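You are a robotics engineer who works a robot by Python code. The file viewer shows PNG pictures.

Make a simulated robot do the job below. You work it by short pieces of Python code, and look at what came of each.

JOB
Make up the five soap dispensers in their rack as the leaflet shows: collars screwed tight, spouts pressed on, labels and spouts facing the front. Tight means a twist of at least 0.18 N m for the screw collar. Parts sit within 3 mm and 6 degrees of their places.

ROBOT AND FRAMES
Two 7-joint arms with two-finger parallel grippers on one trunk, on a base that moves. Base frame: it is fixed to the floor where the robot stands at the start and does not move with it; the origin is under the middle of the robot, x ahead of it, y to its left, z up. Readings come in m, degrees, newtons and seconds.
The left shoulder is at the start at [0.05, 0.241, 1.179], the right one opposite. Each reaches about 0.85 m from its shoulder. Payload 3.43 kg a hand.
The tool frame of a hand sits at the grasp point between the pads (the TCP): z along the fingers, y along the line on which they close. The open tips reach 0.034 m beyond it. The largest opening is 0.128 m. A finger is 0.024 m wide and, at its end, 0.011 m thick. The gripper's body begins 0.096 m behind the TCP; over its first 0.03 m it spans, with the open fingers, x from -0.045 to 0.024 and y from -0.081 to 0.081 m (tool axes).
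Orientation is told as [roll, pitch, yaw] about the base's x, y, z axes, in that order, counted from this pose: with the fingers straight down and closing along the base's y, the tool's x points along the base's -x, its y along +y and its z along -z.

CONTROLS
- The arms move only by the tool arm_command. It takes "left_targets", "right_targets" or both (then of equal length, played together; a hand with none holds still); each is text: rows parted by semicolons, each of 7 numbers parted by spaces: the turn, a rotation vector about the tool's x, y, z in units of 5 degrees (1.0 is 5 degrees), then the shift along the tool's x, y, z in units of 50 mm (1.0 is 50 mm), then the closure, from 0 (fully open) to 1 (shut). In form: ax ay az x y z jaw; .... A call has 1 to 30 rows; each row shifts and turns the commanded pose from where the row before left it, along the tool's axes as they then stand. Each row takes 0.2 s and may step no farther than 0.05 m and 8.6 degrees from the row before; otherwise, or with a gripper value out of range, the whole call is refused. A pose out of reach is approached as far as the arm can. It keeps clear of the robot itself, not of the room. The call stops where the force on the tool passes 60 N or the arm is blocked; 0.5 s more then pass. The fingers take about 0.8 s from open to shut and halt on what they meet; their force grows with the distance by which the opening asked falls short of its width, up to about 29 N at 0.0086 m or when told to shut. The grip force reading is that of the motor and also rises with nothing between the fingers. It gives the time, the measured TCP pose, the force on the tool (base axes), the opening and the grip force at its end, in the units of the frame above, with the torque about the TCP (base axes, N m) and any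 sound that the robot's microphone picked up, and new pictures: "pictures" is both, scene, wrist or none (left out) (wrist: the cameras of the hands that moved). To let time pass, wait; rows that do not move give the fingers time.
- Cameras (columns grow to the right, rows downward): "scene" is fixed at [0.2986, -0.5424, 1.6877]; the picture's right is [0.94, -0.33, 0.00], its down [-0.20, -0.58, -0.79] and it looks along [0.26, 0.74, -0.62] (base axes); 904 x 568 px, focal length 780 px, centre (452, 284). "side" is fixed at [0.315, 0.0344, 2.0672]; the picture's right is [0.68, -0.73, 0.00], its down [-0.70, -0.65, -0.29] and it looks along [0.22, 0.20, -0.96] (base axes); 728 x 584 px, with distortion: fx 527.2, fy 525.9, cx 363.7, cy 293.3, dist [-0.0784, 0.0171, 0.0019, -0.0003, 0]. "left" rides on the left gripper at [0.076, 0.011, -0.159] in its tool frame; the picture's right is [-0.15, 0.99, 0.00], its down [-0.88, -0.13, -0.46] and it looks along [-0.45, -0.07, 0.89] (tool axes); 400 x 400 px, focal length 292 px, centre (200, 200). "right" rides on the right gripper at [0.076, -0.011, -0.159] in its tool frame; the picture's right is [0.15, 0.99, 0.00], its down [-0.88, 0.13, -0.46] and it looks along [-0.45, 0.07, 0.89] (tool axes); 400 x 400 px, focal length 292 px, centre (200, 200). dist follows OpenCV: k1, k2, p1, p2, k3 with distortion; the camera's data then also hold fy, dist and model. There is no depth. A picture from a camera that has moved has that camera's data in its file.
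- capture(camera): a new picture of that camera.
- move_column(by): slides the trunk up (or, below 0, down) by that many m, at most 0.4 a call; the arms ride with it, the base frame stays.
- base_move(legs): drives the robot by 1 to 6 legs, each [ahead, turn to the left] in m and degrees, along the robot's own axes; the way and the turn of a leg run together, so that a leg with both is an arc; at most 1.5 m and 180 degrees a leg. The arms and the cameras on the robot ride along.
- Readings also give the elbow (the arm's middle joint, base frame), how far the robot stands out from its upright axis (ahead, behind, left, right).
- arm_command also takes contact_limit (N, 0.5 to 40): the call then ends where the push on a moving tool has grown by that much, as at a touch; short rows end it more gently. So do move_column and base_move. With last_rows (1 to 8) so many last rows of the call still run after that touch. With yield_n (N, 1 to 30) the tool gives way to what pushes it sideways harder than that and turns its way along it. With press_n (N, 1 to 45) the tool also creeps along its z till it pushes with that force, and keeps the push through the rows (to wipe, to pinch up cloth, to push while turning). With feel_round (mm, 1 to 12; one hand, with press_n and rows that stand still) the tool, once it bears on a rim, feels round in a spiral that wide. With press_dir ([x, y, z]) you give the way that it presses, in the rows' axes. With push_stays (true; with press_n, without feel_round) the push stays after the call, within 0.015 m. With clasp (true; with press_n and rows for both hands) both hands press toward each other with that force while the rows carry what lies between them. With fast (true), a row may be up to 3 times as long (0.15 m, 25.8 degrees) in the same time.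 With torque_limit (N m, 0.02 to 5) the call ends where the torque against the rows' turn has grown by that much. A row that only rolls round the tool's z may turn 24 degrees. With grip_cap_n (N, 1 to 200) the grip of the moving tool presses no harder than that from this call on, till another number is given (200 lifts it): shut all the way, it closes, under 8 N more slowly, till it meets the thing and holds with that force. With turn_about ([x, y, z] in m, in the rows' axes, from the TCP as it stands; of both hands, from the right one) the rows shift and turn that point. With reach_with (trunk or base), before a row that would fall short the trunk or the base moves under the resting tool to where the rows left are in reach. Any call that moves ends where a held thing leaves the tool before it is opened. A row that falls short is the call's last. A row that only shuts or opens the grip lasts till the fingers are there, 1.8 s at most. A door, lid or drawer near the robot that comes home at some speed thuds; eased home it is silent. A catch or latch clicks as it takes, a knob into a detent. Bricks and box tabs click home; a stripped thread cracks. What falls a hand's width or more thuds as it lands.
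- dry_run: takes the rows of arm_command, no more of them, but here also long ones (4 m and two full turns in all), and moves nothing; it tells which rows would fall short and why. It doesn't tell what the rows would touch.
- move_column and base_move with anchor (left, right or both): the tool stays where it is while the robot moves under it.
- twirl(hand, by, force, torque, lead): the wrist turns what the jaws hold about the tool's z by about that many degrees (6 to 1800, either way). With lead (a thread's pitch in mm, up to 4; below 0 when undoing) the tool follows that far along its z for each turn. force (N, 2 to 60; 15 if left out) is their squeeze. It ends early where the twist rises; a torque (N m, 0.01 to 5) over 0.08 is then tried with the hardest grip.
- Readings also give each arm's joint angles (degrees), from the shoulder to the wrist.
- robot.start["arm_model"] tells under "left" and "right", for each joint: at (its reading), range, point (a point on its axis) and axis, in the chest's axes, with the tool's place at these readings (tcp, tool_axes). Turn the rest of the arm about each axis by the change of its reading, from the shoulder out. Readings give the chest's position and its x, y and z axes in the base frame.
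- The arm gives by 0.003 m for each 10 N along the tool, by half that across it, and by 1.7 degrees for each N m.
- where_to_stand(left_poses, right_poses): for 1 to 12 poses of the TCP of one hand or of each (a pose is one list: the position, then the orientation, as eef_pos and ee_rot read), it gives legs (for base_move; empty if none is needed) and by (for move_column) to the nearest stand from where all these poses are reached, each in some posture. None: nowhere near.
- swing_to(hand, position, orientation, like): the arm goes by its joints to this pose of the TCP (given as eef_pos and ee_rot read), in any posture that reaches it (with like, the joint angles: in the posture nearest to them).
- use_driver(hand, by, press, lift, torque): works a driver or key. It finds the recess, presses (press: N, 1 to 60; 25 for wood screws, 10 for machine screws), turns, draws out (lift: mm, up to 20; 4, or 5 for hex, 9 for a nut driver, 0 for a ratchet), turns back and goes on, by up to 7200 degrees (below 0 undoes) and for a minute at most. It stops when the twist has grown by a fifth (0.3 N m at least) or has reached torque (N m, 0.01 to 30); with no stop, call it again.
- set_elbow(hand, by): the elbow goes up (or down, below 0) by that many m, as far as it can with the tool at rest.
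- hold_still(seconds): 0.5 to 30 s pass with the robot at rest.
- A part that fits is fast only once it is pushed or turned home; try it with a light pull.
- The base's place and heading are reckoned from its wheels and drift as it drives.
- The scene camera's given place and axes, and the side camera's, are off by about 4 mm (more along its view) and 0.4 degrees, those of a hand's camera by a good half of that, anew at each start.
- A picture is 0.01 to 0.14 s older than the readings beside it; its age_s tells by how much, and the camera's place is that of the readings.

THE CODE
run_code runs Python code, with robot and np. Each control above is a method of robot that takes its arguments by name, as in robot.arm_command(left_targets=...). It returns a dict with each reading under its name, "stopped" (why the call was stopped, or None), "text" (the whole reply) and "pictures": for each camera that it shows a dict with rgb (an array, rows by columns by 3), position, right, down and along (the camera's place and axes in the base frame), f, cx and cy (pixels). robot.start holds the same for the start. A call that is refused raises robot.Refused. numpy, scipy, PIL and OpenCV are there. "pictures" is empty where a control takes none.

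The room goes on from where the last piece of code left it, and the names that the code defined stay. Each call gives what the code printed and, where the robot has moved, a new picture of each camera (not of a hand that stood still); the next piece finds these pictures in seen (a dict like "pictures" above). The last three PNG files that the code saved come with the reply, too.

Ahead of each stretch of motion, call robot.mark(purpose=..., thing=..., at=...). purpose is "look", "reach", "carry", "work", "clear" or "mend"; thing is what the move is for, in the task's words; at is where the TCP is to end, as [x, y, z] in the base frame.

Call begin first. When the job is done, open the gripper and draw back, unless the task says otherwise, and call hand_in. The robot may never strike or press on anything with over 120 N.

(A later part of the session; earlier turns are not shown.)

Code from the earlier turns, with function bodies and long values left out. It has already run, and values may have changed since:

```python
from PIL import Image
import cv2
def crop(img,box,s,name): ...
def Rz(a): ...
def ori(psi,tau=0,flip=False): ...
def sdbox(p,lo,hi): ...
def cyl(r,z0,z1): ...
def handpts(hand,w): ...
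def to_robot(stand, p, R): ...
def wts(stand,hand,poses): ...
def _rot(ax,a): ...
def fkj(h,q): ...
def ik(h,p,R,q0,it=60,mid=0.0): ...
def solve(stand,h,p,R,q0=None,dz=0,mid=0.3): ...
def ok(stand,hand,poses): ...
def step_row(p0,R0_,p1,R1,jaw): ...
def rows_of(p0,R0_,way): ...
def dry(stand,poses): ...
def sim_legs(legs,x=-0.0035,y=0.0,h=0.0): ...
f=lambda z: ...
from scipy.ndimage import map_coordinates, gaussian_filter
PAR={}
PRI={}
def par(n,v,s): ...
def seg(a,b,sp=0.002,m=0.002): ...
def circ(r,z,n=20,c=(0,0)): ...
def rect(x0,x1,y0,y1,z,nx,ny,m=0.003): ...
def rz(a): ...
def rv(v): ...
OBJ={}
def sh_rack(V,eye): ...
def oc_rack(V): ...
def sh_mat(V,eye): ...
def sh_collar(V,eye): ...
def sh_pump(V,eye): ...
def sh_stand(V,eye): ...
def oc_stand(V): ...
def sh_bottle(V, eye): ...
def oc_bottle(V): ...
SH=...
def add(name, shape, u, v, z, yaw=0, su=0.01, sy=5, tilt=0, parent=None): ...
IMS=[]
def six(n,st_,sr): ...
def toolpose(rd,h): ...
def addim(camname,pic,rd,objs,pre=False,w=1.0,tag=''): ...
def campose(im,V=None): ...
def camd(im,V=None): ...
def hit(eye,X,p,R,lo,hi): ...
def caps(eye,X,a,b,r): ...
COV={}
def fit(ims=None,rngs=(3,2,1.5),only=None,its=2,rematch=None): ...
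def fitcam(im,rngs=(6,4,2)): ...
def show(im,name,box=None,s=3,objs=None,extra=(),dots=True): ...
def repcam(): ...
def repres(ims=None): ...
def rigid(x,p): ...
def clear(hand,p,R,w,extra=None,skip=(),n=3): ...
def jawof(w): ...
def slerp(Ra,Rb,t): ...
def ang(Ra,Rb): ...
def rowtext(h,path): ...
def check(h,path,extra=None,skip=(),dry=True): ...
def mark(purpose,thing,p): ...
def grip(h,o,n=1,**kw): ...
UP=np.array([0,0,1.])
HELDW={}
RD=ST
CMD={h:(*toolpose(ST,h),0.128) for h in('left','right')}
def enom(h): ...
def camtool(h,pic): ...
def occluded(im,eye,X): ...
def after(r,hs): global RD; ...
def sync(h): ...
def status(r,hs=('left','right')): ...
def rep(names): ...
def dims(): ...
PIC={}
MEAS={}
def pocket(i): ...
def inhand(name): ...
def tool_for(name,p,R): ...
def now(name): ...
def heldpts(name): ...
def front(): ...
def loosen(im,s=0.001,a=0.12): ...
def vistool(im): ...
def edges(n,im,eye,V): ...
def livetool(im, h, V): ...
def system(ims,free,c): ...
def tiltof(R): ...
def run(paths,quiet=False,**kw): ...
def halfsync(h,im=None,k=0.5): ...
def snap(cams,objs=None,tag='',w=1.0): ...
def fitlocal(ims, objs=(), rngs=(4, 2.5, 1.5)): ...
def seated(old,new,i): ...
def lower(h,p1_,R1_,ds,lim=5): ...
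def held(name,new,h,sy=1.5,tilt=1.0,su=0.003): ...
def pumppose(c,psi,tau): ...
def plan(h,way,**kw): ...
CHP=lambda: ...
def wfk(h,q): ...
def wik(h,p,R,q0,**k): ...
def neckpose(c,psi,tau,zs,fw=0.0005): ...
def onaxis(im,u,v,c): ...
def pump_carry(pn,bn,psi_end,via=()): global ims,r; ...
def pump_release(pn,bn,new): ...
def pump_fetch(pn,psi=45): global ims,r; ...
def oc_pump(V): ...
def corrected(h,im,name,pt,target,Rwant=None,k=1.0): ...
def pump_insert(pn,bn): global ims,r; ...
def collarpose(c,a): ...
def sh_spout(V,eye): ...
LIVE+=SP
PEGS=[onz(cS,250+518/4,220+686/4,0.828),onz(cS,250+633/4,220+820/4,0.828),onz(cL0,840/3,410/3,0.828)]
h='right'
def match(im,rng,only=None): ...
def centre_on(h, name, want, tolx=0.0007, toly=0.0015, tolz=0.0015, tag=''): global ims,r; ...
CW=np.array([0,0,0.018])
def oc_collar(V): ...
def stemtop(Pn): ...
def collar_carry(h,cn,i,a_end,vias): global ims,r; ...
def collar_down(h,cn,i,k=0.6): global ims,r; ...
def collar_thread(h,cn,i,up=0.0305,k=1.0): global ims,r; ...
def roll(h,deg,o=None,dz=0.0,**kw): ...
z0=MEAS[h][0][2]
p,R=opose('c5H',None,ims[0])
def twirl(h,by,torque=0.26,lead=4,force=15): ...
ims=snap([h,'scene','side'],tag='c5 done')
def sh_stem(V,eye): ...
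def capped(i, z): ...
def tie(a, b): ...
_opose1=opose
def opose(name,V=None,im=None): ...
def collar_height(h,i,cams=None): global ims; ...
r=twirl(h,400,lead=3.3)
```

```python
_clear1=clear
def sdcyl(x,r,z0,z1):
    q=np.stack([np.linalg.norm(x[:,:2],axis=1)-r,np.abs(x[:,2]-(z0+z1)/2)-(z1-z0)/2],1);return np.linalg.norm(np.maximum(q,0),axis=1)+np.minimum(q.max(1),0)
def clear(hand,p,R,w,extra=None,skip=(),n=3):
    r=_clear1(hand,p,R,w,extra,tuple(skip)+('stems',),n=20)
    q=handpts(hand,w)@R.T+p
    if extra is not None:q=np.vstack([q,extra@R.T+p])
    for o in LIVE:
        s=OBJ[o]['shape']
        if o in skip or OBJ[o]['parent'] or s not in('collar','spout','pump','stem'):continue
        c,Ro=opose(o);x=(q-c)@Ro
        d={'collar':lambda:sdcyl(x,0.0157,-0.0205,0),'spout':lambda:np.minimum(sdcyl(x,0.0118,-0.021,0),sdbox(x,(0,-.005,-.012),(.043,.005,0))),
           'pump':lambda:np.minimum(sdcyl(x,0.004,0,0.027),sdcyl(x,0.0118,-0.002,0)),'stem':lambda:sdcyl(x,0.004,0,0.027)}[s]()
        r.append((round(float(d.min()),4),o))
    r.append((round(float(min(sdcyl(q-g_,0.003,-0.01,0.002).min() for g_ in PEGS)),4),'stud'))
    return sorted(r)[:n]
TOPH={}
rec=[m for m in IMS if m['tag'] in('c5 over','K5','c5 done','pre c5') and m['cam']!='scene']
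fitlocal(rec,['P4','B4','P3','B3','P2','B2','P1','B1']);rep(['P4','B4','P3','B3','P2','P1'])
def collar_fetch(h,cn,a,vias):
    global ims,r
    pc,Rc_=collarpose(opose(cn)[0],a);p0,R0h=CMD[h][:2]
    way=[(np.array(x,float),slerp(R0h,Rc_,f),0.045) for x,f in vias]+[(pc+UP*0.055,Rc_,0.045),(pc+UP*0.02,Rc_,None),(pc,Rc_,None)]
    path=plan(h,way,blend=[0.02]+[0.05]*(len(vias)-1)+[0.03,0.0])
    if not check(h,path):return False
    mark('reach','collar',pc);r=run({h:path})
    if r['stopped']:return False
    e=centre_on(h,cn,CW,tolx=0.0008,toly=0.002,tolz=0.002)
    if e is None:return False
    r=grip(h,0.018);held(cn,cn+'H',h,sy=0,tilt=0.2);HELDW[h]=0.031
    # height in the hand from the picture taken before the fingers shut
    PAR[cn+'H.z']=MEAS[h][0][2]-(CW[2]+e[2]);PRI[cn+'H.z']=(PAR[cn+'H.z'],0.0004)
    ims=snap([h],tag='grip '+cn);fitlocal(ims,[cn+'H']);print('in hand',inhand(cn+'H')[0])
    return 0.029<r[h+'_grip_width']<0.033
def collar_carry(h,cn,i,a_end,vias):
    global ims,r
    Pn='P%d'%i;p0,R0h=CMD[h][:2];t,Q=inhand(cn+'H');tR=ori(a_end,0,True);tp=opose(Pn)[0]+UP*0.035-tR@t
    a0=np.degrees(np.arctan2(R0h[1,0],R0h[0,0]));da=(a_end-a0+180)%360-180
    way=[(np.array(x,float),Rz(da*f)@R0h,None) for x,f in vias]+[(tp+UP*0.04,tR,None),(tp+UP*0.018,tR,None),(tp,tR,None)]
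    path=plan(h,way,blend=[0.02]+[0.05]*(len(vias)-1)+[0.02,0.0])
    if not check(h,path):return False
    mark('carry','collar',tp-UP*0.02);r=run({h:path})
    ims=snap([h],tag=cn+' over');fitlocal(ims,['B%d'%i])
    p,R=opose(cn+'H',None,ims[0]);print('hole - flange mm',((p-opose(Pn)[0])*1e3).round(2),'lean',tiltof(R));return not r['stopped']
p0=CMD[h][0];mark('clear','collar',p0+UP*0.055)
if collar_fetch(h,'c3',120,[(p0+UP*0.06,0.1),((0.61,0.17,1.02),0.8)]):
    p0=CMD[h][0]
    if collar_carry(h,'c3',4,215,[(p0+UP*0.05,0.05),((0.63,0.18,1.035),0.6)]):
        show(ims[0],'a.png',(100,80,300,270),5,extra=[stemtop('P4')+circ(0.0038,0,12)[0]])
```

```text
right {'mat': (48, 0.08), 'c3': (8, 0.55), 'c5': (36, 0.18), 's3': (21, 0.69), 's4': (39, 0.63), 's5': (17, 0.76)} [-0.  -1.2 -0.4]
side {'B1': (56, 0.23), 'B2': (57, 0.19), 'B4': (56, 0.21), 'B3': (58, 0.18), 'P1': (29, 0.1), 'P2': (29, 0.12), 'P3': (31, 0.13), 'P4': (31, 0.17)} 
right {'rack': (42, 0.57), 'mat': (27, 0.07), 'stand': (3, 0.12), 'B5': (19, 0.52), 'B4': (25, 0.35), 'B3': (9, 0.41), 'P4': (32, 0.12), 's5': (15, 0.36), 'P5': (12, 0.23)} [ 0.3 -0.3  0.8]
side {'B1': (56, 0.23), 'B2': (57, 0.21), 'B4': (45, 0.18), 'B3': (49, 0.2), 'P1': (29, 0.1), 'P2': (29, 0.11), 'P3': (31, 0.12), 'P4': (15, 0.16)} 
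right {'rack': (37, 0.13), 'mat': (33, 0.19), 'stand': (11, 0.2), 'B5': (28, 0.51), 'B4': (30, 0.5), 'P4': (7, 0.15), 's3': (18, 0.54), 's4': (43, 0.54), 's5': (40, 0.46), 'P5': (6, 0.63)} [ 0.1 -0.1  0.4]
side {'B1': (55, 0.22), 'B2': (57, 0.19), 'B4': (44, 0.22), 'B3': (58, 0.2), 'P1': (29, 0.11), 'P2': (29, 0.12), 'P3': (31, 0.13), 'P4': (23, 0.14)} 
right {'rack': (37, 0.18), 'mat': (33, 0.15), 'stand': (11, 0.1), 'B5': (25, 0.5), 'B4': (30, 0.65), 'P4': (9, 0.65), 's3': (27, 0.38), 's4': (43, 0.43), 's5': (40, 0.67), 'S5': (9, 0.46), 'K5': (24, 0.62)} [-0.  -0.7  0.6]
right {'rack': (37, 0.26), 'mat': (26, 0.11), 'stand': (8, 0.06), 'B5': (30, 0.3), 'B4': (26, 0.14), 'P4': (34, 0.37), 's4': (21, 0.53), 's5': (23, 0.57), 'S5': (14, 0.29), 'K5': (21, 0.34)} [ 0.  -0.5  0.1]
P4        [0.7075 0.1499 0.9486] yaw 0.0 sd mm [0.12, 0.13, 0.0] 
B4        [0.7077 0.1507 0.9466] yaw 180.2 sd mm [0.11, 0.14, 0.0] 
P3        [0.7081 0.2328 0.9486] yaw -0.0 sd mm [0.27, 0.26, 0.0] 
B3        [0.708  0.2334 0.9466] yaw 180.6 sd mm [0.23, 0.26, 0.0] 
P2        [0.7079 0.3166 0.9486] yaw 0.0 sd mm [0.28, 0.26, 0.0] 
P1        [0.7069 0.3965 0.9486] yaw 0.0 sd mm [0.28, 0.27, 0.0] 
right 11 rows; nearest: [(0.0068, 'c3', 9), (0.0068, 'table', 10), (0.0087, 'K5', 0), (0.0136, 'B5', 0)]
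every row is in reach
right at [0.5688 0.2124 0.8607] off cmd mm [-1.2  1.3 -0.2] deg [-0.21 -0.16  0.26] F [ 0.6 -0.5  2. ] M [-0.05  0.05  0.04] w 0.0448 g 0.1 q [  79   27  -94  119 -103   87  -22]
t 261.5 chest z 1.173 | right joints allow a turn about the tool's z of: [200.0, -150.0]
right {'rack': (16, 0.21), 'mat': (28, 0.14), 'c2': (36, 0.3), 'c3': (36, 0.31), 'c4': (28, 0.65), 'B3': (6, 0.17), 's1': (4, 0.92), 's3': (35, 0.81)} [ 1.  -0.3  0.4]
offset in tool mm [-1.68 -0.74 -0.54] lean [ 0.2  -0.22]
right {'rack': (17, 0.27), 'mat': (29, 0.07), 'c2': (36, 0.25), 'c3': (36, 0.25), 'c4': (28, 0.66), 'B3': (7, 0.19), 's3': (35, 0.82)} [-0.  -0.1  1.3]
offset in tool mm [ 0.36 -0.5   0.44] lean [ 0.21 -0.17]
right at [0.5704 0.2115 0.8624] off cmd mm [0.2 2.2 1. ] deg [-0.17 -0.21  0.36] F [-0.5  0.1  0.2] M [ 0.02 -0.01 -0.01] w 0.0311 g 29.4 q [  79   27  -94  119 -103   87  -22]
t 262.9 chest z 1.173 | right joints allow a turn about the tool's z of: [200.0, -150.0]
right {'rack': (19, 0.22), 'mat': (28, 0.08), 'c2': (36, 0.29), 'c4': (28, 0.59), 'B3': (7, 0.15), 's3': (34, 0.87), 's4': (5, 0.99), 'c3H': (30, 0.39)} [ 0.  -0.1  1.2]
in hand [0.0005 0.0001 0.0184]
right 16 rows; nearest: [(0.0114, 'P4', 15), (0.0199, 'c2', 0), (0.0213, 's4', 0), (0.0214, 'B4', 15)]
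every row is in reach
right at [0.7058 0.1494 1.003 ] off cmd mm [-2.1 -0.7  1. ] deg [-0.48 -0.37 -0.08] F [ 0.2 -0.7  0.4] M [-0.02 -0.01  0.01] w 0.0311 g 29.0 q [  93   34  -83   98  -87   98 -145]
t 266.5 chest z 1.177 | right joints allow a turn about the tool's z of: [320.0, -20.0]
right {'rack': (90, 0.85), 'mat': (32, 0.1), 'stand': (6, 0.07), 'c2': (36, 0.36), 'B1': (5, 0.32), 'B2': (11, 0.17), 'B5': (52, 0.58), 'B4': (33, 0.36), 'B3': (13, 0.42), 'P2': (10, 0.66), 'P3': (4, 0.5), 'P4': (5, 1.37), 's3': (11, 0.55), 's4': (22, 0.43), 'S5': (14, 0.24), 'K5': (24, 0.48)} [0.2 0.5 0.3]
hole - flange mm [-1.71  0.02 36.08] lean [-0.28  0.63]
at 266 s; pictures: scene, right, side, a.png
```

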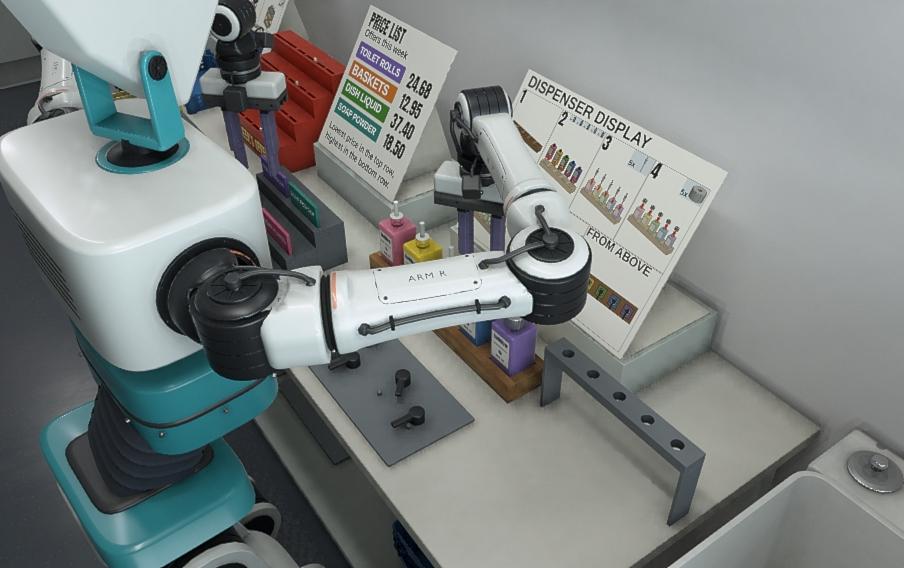

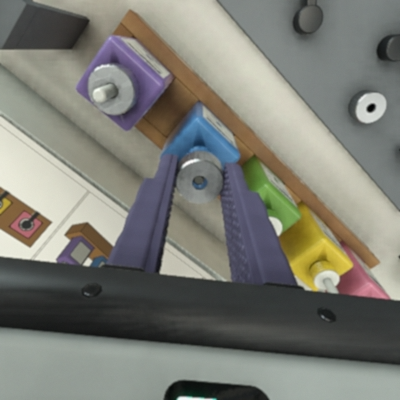

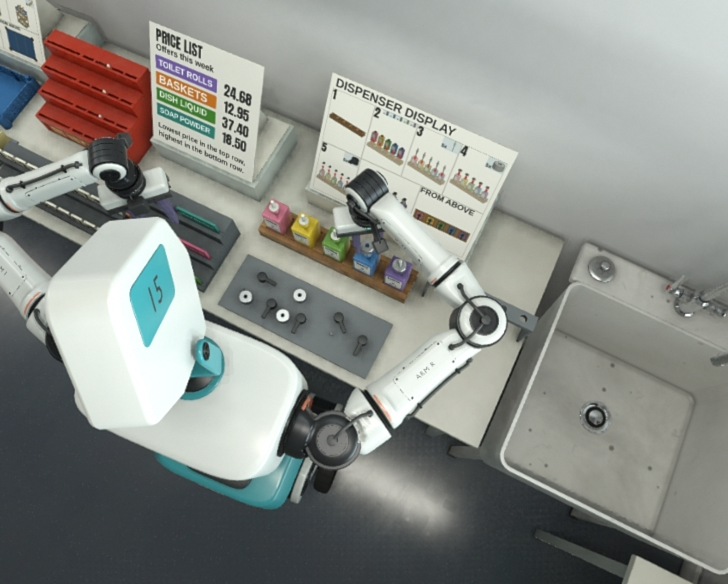

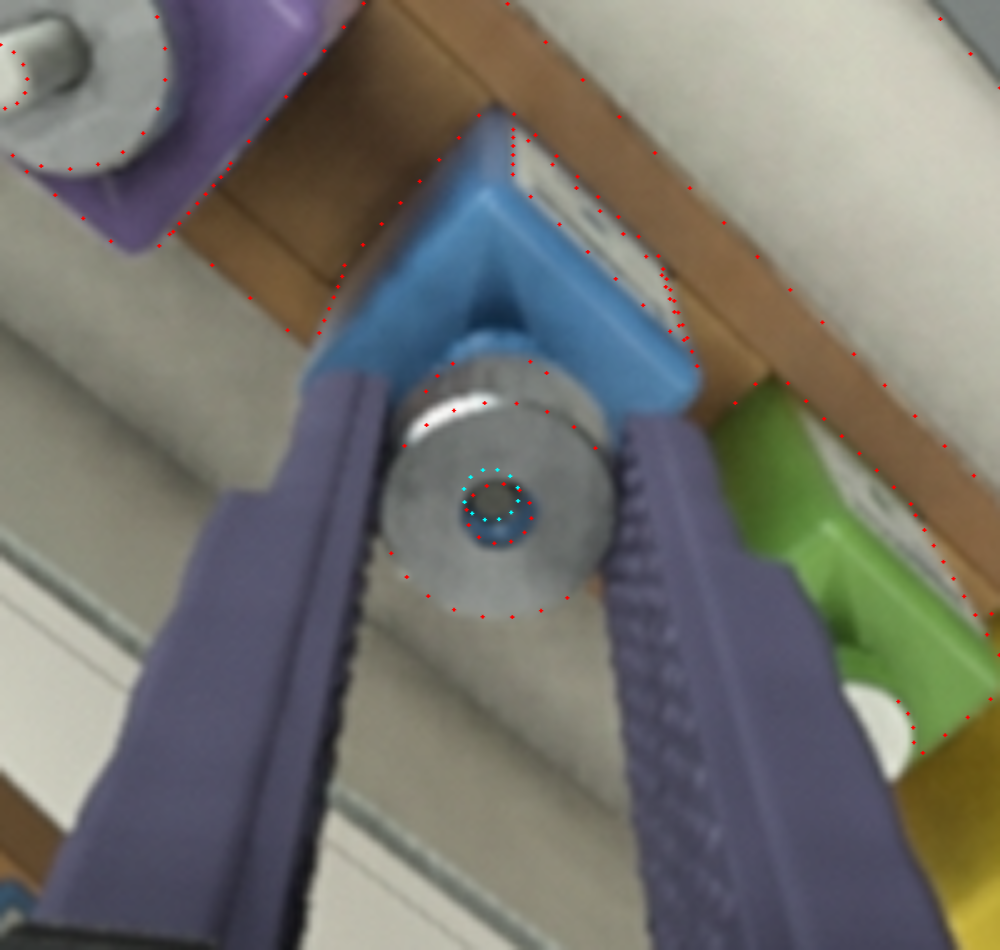

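```python
def collar_thread(h,cn,i,up=0.032,k=1.0):
    global ims,r
    Pn='P%d'%i;p,R=opose(cn+'H',None,ims[0]);Rt=livetool(ims[0],h,PAR)[1]
    M=ori(np.degrees(np.arctan2(Rt[1,0],Rt[0,0])),0,True)@Rt.T;M=slerp(np.eye(3),M,0.6)
    p1_,R1_=corrected(h,ims[0],cn+'H',np.zeros(3),opose(Pn)[0]+UP*up,M@R,k)
    r=lower(h,p1_,R1_,(0.001,0.003,0.005,0.008,0.011,0.014,0.016,0.018,0.020),lim=3)
    ims=snap([h],tag=cn+' on');fitlocal(ims,[]);p,R=opose(cn+'H',None,ims[0]);d=p-opose(Pn)[0];print('collar top - flange mm',(d*1e3).round(2),'lean',tiltof(R));return d
def room(h):
    import re
    m=re.search(h+r" joints allow a turn about the tool's z of: \[([-\d.]+), ([-\d.]+)\]",RD['text']);return (float(m.group(1)),float(m.group(2))) if m else None
d=collar_thread(h,'c3',4)
if d[2]<0.018:
    mark('work','collar',CMD[h][0]-UP*0.012);z0=MEAS[h][0][2];print(room(h))
    r=roll(h,305,press_n=4,torque_limit=0.15)
    ims=snap([h],tag='c3 turn1');fitlocal(ims,[]);p,R=opose('c3H',None,ims[0]);print((p-opose('P4')[0])*1e3,tiltof(R),MEAS[h][0][2]-z0)
show(ims[0],'a.png',(100,80,300,270),4)
```

```text
c3H error mm [-1.71  0.02  4.08] lean [-0.28  0.63] yaw err -0.00
right at [0.7084 0.1499 0.9819] off cmd mm [-1.3 -0.1 -0.4] deg [-0.13 -0.16  0.02] F [ 0.6 -0.4  0. ] M [ 0.04  0.02 -0.01] w 0.0311 g 28.7 q [  91   34  -84   98  -88   96 -146]
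t 269.1 chest z 1.1769 | right joints allow a turn about the tool's z of: [320.0, -20.0] | stopped in row 10 (right hand): the force on the tool changed by as much as was asked; the commanded pose now lies on the row's line, as far along as the tool got
right {'rack': (90, 0.84), 'mat': (29, 0.16), 'c2': (31, 0.34), 'B1': (3, 0.24), 'B2': (10, 0.17), 'B5': (34, 0.26), 'B4': (14, 0.14), 'B3': (12, 0.43), 'P3': (5, 0.74), 'P4': (10, 0.66), 's4': (19, 0.47), 'S5': (14, 0.71), 'K5': (23, 0.43)} [-0.7  1.1  0.7]
collar top - flange mm [ 1.97  0.26 14.87] lean [0.15 0.13]
(320.0, -20.0)
right at [0.7096 0.1512 0.9762] off cmd mm [-0.1  1.2 -6.2] deg [ 0.02 -0.06 -0.04] F [-2.3  1.4  1.7] M [0.06 0.19 0.03] w 0.0311 g 28.6 q [ 89  34 -82  98 -90  97 159]
t 272.6 chest z 1.1769 | right joints allow a turn about the tool's z of: [10.0, -330.0]
right {'rack': (37, 0.19), 'mat': (40, 0.32), 'c2': (36, 0.17), 'c4': (30, 0.4), 'B5': (22, 1.01), 'B4': (24, 1.18), 'B3': (6, 1.34), 'P3': (7, 0.63), 's2': (21, 0.66), 's3': (43, 0.46), 's4': (43, 0.32), 's5': (14, 0.12), 'S5': (14, 0.69), 'K5': (24, 0.25)} [ 0.5 -0.  -0.2]
[1.6387 0.7346 9.3616] [ 0.02 -0.05] -0.005722261766815451
at 273 s; pictures: scene, right, side, a.png
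```

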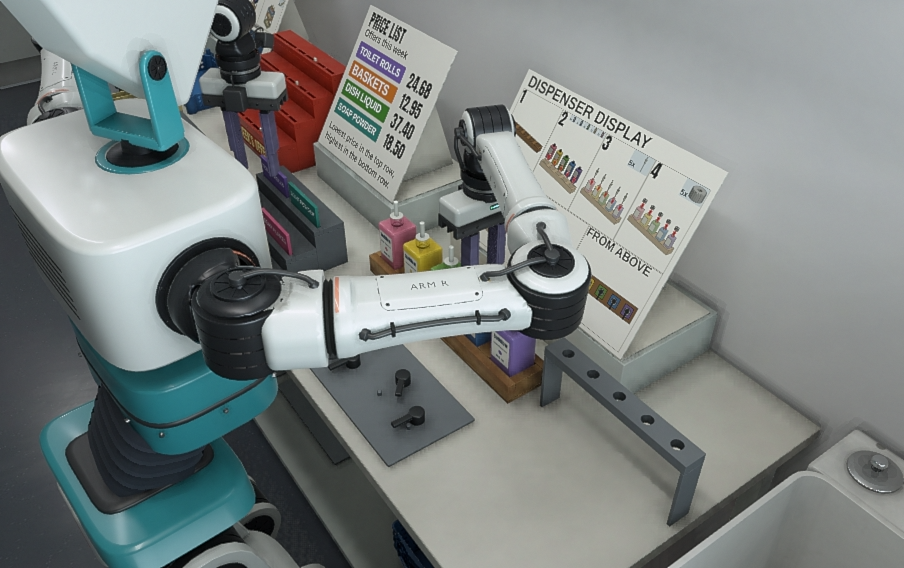

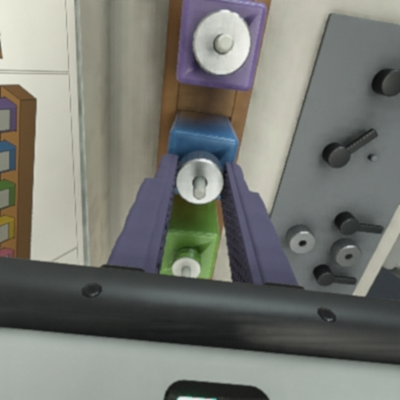

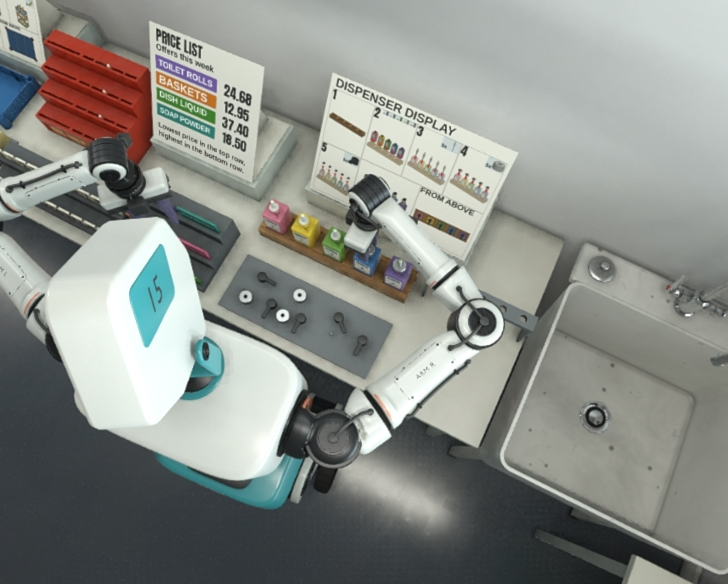

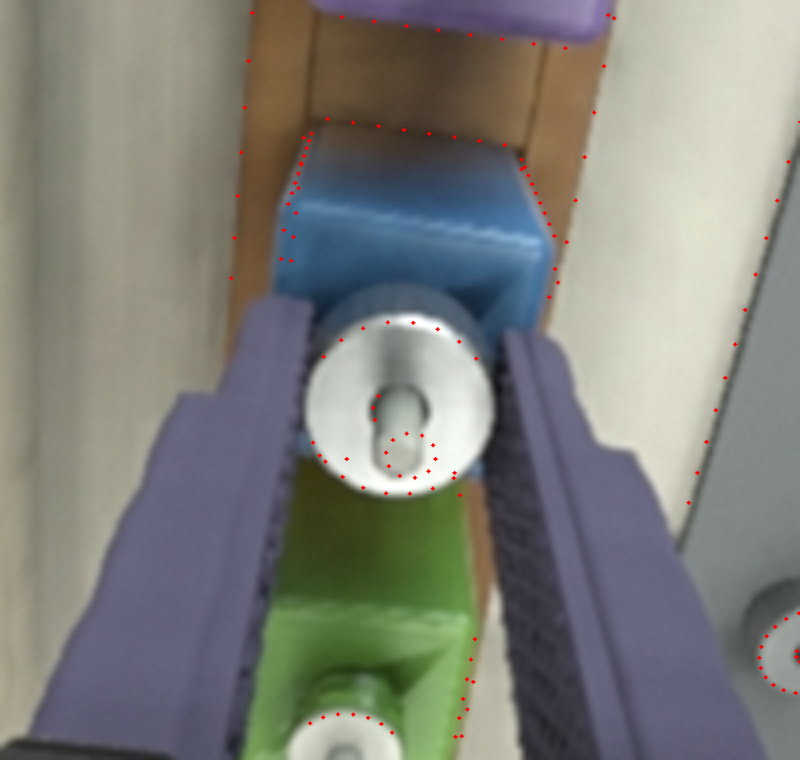

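```python
LEAD=0.004
def regrip(h,back,shift=(0,0,0),cap=11):
    p,R,o=CMD[h];n=int(np.ceil(back/23.5));p=p+np.array(shift,float)
    path=[(CMD[h][0],R,0.041)]+[(p,R@Rz(-back*(k+1)/n),0.041) for k in range(n)]
    r=run({h:path},quiet=True);return r
def take(h,cap=11):
    return run({h:[(CMD[h][0],CMD[h][1],0.0)]},grip_cap_n=cap,quiet=True)
def zsync(h): CMD[h]=(np.r_[CMD[h][0][:2],MEAS[h][0][2]],CMD[h][1],CMD[h][2])
zsync(h);LIVE.remove('c3H');HELDW[h]=0;capped(4,0.0093)
r=regrip(h,305,(-0.001,-0.0005,0));z=collar_height(h,4)
p,R=livetool(ims[0],h,PAR);print('collar in tool',R.T@(opose('K4')[0]-p));rep(['S4','B4'])
r=take(h);status(r,[h])
r=roll(h,305,dz=LEAD*305/360,torque_limit=0.12);z=collar_height(h,4);show(ims[0],'a.png',(100,80,300,270),4)
```

```text
right {'rack': (90, 0.84), 'mat': (28, 0.09), 'c2': (29, 0.4), 'B2': (9, 0.25), 'B5': (34, 0.31), 'B4': (13, 0.13), 'B3': (11, 0.33), 's4': (17, 0.4), 'S5': (13, 0.46), 'K5': (23, 0.48), 'S4': (14, 0.25), 'K4': (22, 0.89)} [-0.8  1.   0.7]
collar top above flange mm 9.53 +- 1.07
collar in tool [0.0017 0.0013 0.0164]
S4        [0.7083 0.151  0.9486] yaw 0.0 sd mm [0.22, 0.27, 0.0] 
B4        [0.7087 0.1518 0.9466] yaw 179.7 sd mm [0.38, 0.63, 0.0] 
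right at [0.7089 0.1504 0.9749] off cmd mm [ 0.2  0.9 -1.3] deg [-0.08 -0.18  0.2 ] F [-0.7  0.1  0.6] M [ 0.02 -0.03 -0.01] w 0.031 g 9.0 q [  87   34  -81   98  -91   98 -146]
t 278.1 chest z 1.1797 | right joints allow a turn about the tool's z of: [310.0, -20.0]
right at [0.7085 0.1505 0.973 ] off cmd mm [-0.2  0.9  0.2] deg [ 0.13  0.13 -0.33] F [-1.6  2.2  4.3] M [0.05 0.04 0.  ] w 0.0308 g 9.1 q [ 88  34 -82  98 -90  97 159]
t 281.3 chest z 1.1786 | right joints allow a turn about the tool's z of: [10.0, -330.0]
right {'rack': (36, 0.16), 'mat': (39, 0.35), 'c2': (33, 0.23), 'c4': (29, 0.38), 'B5': (20, 1.05), 'B4': (20, 0.15), 'B3': (13, 1.29), 'P3': (5, 0.74), 's2': (19, 0.59), 's3': (43, 0.48), 's4': (43, 0.34), 's5': (14, 0.13), 'S5': (12, 0.41), 'K5': (24, 0.24), 'S4': (8, 1.09), 'K4': (13, 0.39)} [-0.2 -0.3  0.1]
collar top above flange mm 5.38 +- 0.84
at 281 s; pictures: scene, right, side, a.png
```

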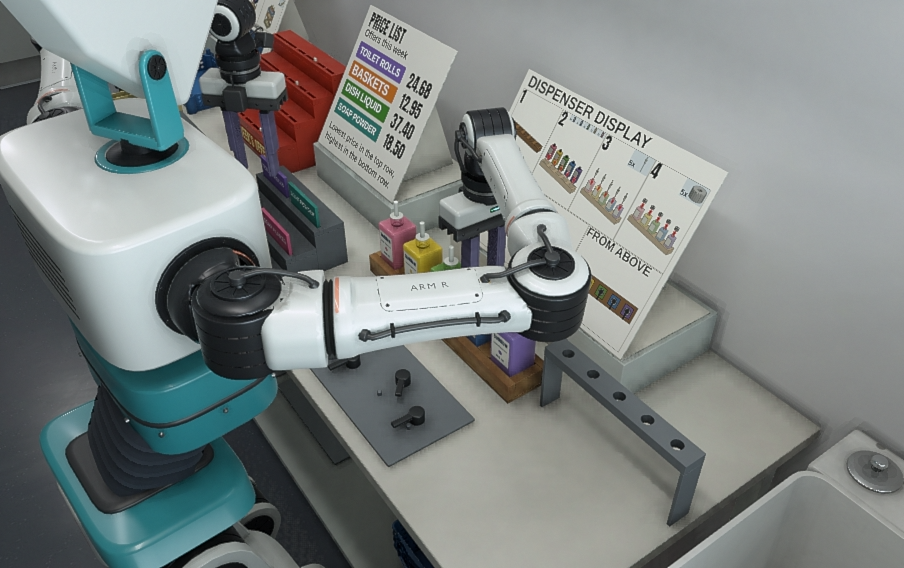

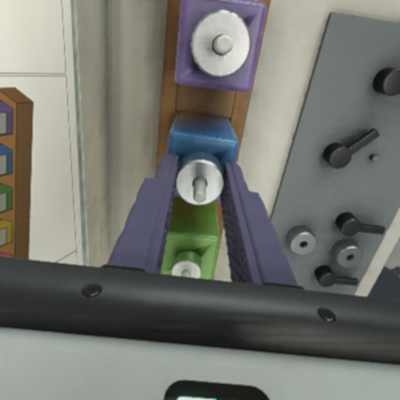

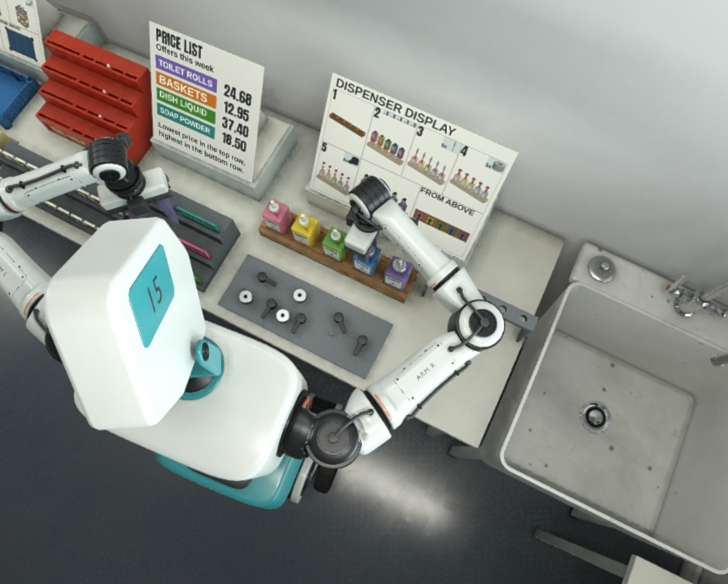

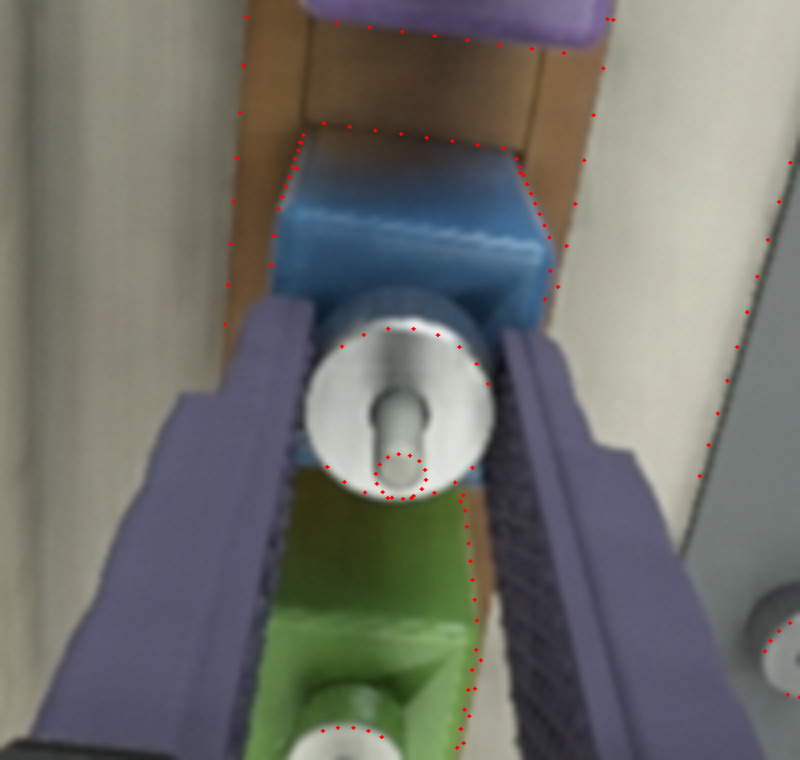

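```python
LEAD=0.0027
def stemlen(im):
    # stem's length above the collar, from its look in the hand picture
    g_=gaussian_filter(im['pic']['rgb'].astype(float).mean(2),0.5);return g_[165:215,197:204].mean(1).round(0)
r=regrip(h,305,(-0.0005,0.0003,0.001));r=take(h);status(r,[h])
r=roll(h,305,dz=LEAD*305/360,torque_limit=0.12);z=collar_height(h,4);crop(ims[0]['pic']['rgb'],(160,140,240,220),8,'a.png')
old=[m for m in IMS if m['tag'] in('K4','K5','c3 turn1','c3 on','c5 on','c5 turn1')]
Image.fromarray(np.hstack([cv2.resize(m['pic']['rgb'][150:215,175:225],None,fx=4,fy=4,interpolation=cv2.INTER_CUBIC) for m in old])).save('b.png');print([m['tag'] for m in old])
```

```text
right at [0.7077 0.1503 0.9728] off cmd mm [-0.5  0.5 -1. ] deg [-0.2  -0.25  0.26] F [-1.4 -0.9 -0.6] M [-0.02 -0.05 -0.02] w 0.0295 g 9.2 q [  87   34  -82   98  -91   97 -146]
t 286.9 chest z 1.1809 | right joints allow a turn about the tool's z of: [310.0, -20.0]
right at [0.7066 0.15   0.9692] off cmd mm [-1.6  0.1 -2.3] deg [-0.05 -0.05  0.15] F [0.4 0.5 2.1] M [ 0.   -0.02  0.02] w 0.0293 g 8.9 q [ 86  34 -81  98 -92  97 159]
t 290.0 chest z 1.1811 | right joints allow a turn about the tool's z of: [10.0, -330.0]
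right {'rack': (40, 0.14), 'mat': (38, 0.25), 'c2': (30, 0.3), 'c4': (29, 0.4), 'B5': (22, 0.85), 'B4': (22, 0.14), 'B3': (13, 1.08), 's2': (17, 0.76), 's3': (40, 0.53), 's4': (43, 0.33), 's5': (13, 0.19), 'S5': (12, 0.37), 'K5': (24, 0.38), 'S4': (9, 1.12), 'K4': (16, 0.32)} [-1.2 -0.7 -0.4]
collar top above flange mm 5.11 +- 0.70
['c5 on', 'c5 on', 'c5 turn1', 'K5', 'K5', 'c3 on', 'c3 turn1', 'K4', 'K4', 'K4']
at 290 s; pictures: scene, right, side, a.png, b.png
```

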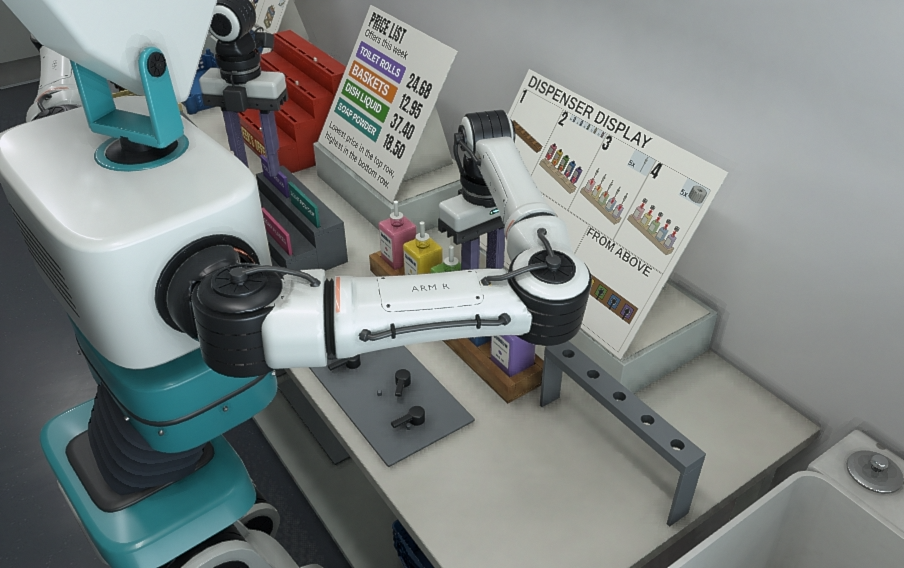

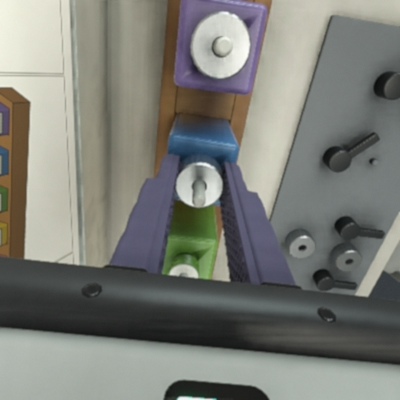

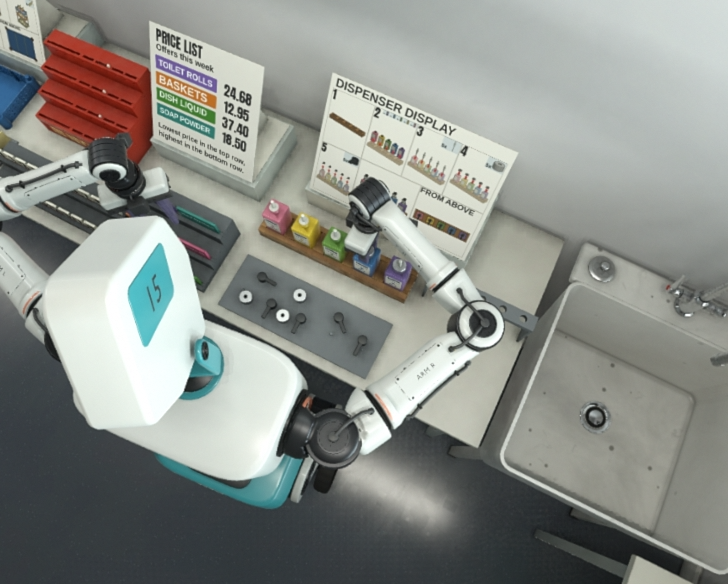

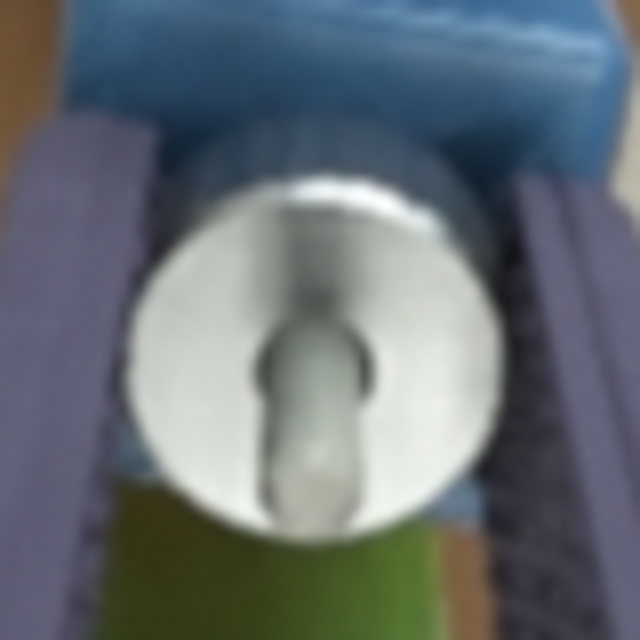

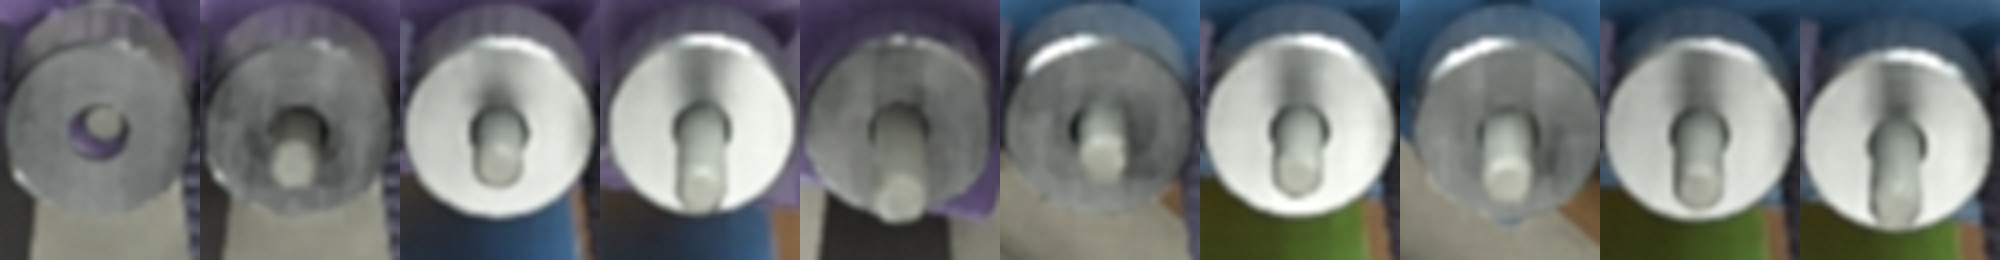

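```python
def roll(h,deg,o=None,dz=0.0,step=23.5,**kw):
    n=int(np.ceil(abs(deg)/step));p,R,o0=CMD[h];o=o0 if o is None else o
    return run({h:[(p+R[:,2]*dz*(k+1)/n,R@Rz(deg*(k+1)/n),o) for k in range(n)]},**kw)
r=regrip(h,290,(0.0003,0.0003,0.001));z=collar_height(h,4)
p,R=livetool(ims[0],h,PAR);print('collar in tool',R.T@(opose('K4')[0]-p))
r=take(h);status(r,[h]);j0=r[h+'_joint angles'][6]
r=roll(h,290,dz=LEAD*290/360,step=14,torque_limit=0.10);print('turned',r[h+'_joint angles'][6]-j0);print(r['stopped'])
crop(PIC[h]['rgb'],(160,140,240,220),6,'a.png')
```

```text
right {'rack': (69, 0.4), 'mat': (24, 0.18), 'c2': (27, 0.24), 'B2': (39, 0.24), 'B5': (49, 0.64), 'B4': (36, 0.38), 'B3': (36, 0.4), 'P2': (12, 0.42), 'P3': (17, 0.24), 'S5': (14, 0.33), 'K5': (22, 0.69), 'S4': (14, 0.47), 'K4': (21, 0.4)} [0.3 1.  0.1]
collar top above flange mm 6.13 +- 0.89
collar in tool [-0.0001  0.0015  0.0163]
right at [0.7073 0.1493 0.9706] off cmd mm [-1.2 -0.8 -1.9] deg [-0.    0.07  0.37] F [ 0.  -0.6  0.6] M [-0.02  0.02  0.01] w 0.0316 g 8.5 q [  87   34  -82   98  -91   97 -131]
t 295.0 chest z 1.1811 | right joints allow a turn about the tool's z of: [300.0, -40.0]
right at [0.7086 0.1506 0.9689] off cmd mm [0. 0. 0.] deg [0. 0. 0.] F [-0.6 -0.2 -0.4] M [ 0.03  0.02 -0.05] w 0.0305 g 8.9 q [ 87  34 -82  98 -91  97 124]
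t 299.4 chest z 1.1789 | right joints allow a turn about the tool's z of: [40.0, -290.0] | stopped in row 20 (right hand): the torque grew by the amount asked; the commanded pose is now the measured one
turned 255.2
stopped in row 20 (right hand): the torque grew by the amount asked; the commanded pose is now the measured one
at 299 s; pictures: scene, right, side, a.png
```

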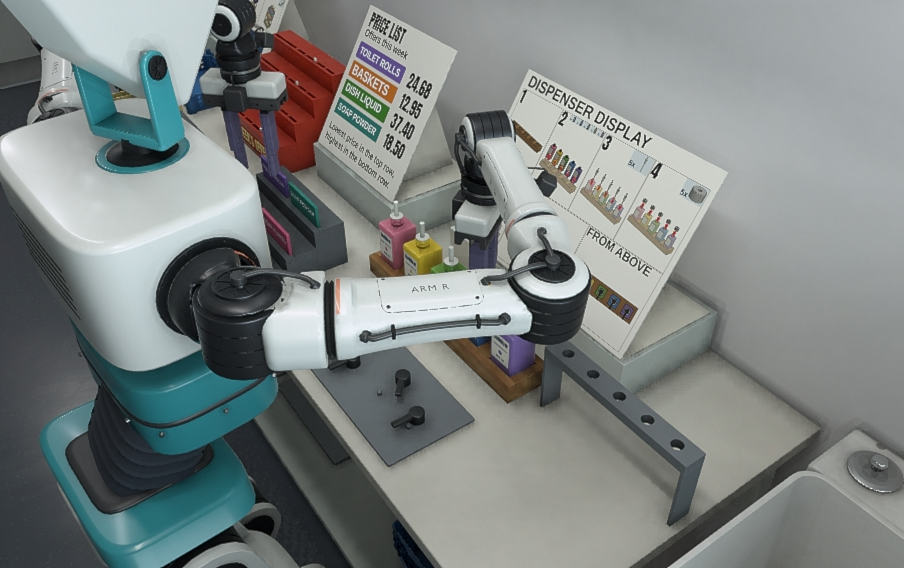

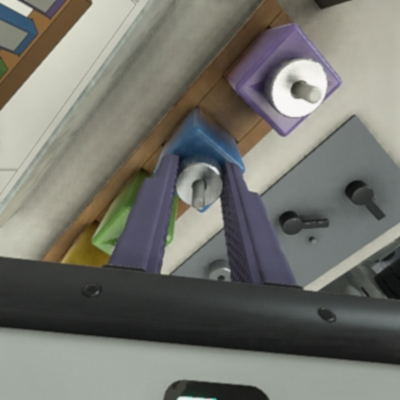

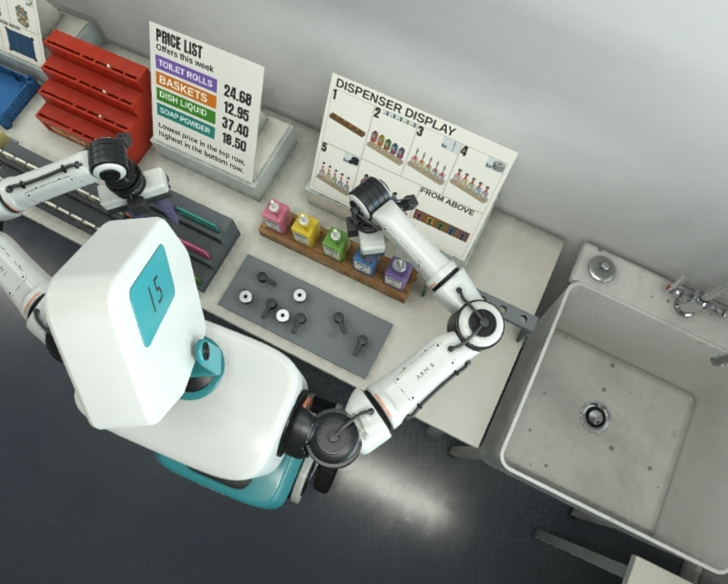

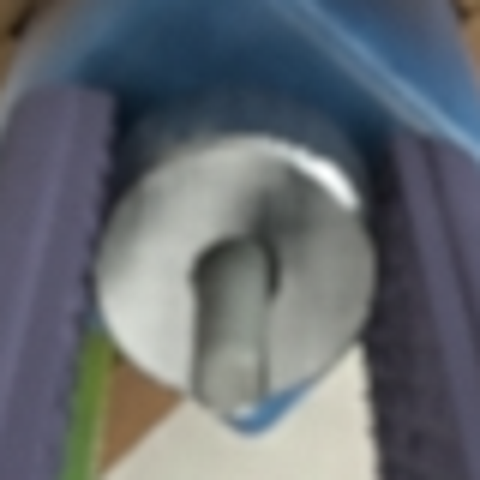

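```python
def tighten(h,deg=40,T_=0.24,cap=20):
    p,R,o=CMD[h];j0=RD[h+'_joint angles'][6];n=int(deg/2)
    path=[(p,R,0.0)]+[(p+R[:,2]*LEAD*2*(k+1)/360,R@Rz(2*(k+1)),0.0) for k in range(n)]
    r=run({h:path},torque_limit=T_,grip_cap_n=cap);print('turned',round(r[h+'_joint angles'][6]-j0,1));return r
r=tighten(h);print([l for l in r['text'].split('\n') if not l.startswith(('left','chest'))])
```

```text
right at [0.7081 0.1505 0.968 ] off cmd mm [0. 0. 0.] deg [0. 0. 0.] F [-0.6 -0.8  0.2] M [ 0.01 -0.03  0.  ] w 0.0292 g 17.1 q [ 87  34 -81  98 -91  97 145]
t 303.0 chest z 1.1789 | right joints allow a turn about the tool's z of: [20.0, -310.0] | stopped in row 12 (right hand): the torque grew by the amount asked; the commanded pose is now the measured one
turned 20.8
['clock: 303.0', 'right_eef_pos: [0.6406, 0.3374, 0.9677]', 'right_ee_rot: [0.1, -0.4, 120.3]', 'right_wrist_force: [-0.4, -0.9, 0.2]', 'right_ft_torque: [0.02, -0.03, 0.0]', 'right_grip_width: 0.0292', 'right_gripper_force: 17.1', 'right_joint angles: [87.0, 34.5, -81.3, 98.2, -91.3, 97.0, 144.9]', 'right_elbow: [0.5979, 0.0436, 1.1669]', "right joints allow a turn about the tool's z of: [20.0, -310.0]", 'trunk travel left (down, up): [-0.349, 0.052]', 'robot x, y, heading: [0.1568, 0.2961, 22.0]', 'stands out: [0.535, 0.28, 0.592, 0.464]', 'stops so far: 1', 'stopped in row 12 (right hand): the torque grew by the amount asked; the commanded pose is now the measured one']
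at 303 s; pictures: scene, right, side
```

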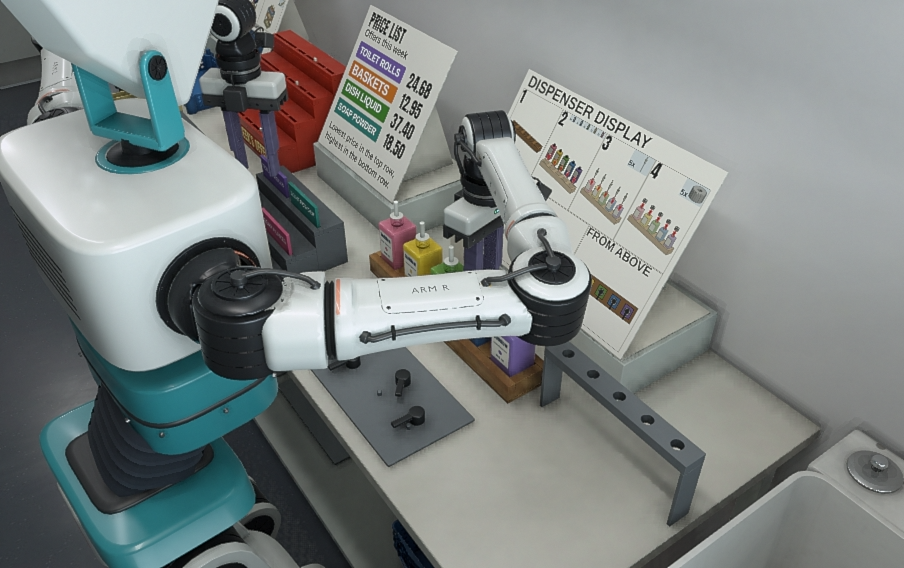

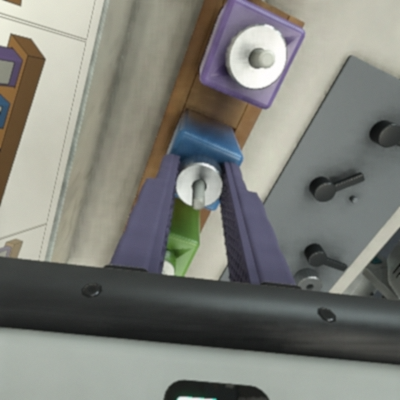

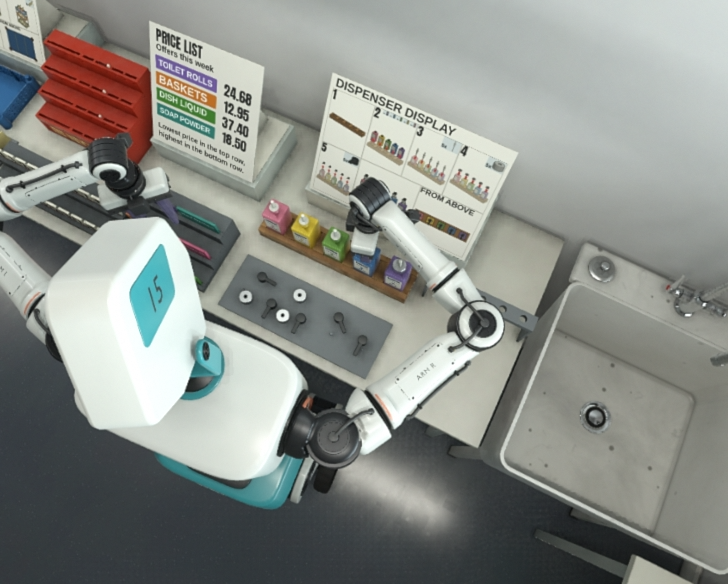

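```python
def snug(h,deg=6,guard=0.36):
    p,R,o=CMD[h];n=int(round(deg/2));j0=RD[h+'_joint angles'][6]
    path=[(p,R@Rz(2*(k+1)),0.0) for k in range(n)];path+=[path[-1]]*2
    r=run({h:path},torque_limit=guard);print('turned',round(r[h+'_joint angles'][6]-j0,1),r[h+'_ft_torque']);return r
r=snug(h,8)
```

```text
right at [0.7096 0.1495 0.9694] off cmd mm [0. 0. 0.] deg [0. 0. 0.] F [-0.4  0.7  1.1] M [-0.01 -0.03 -0.01] w 0.0292 g 16.8 q [ 87  34 -81  98 -91  97 149]
t 304.3 chest z 1.179 | right joints allow a turn about the tool's z of: [20.0, -320.0] | stopped in row 3 (right hand): the torque grew by the amount asked; the commanded pose is now the measured one
turned 3.8 [0.0, -0.03, -0.01]
at 304 s; pictures: scene, right, side
```

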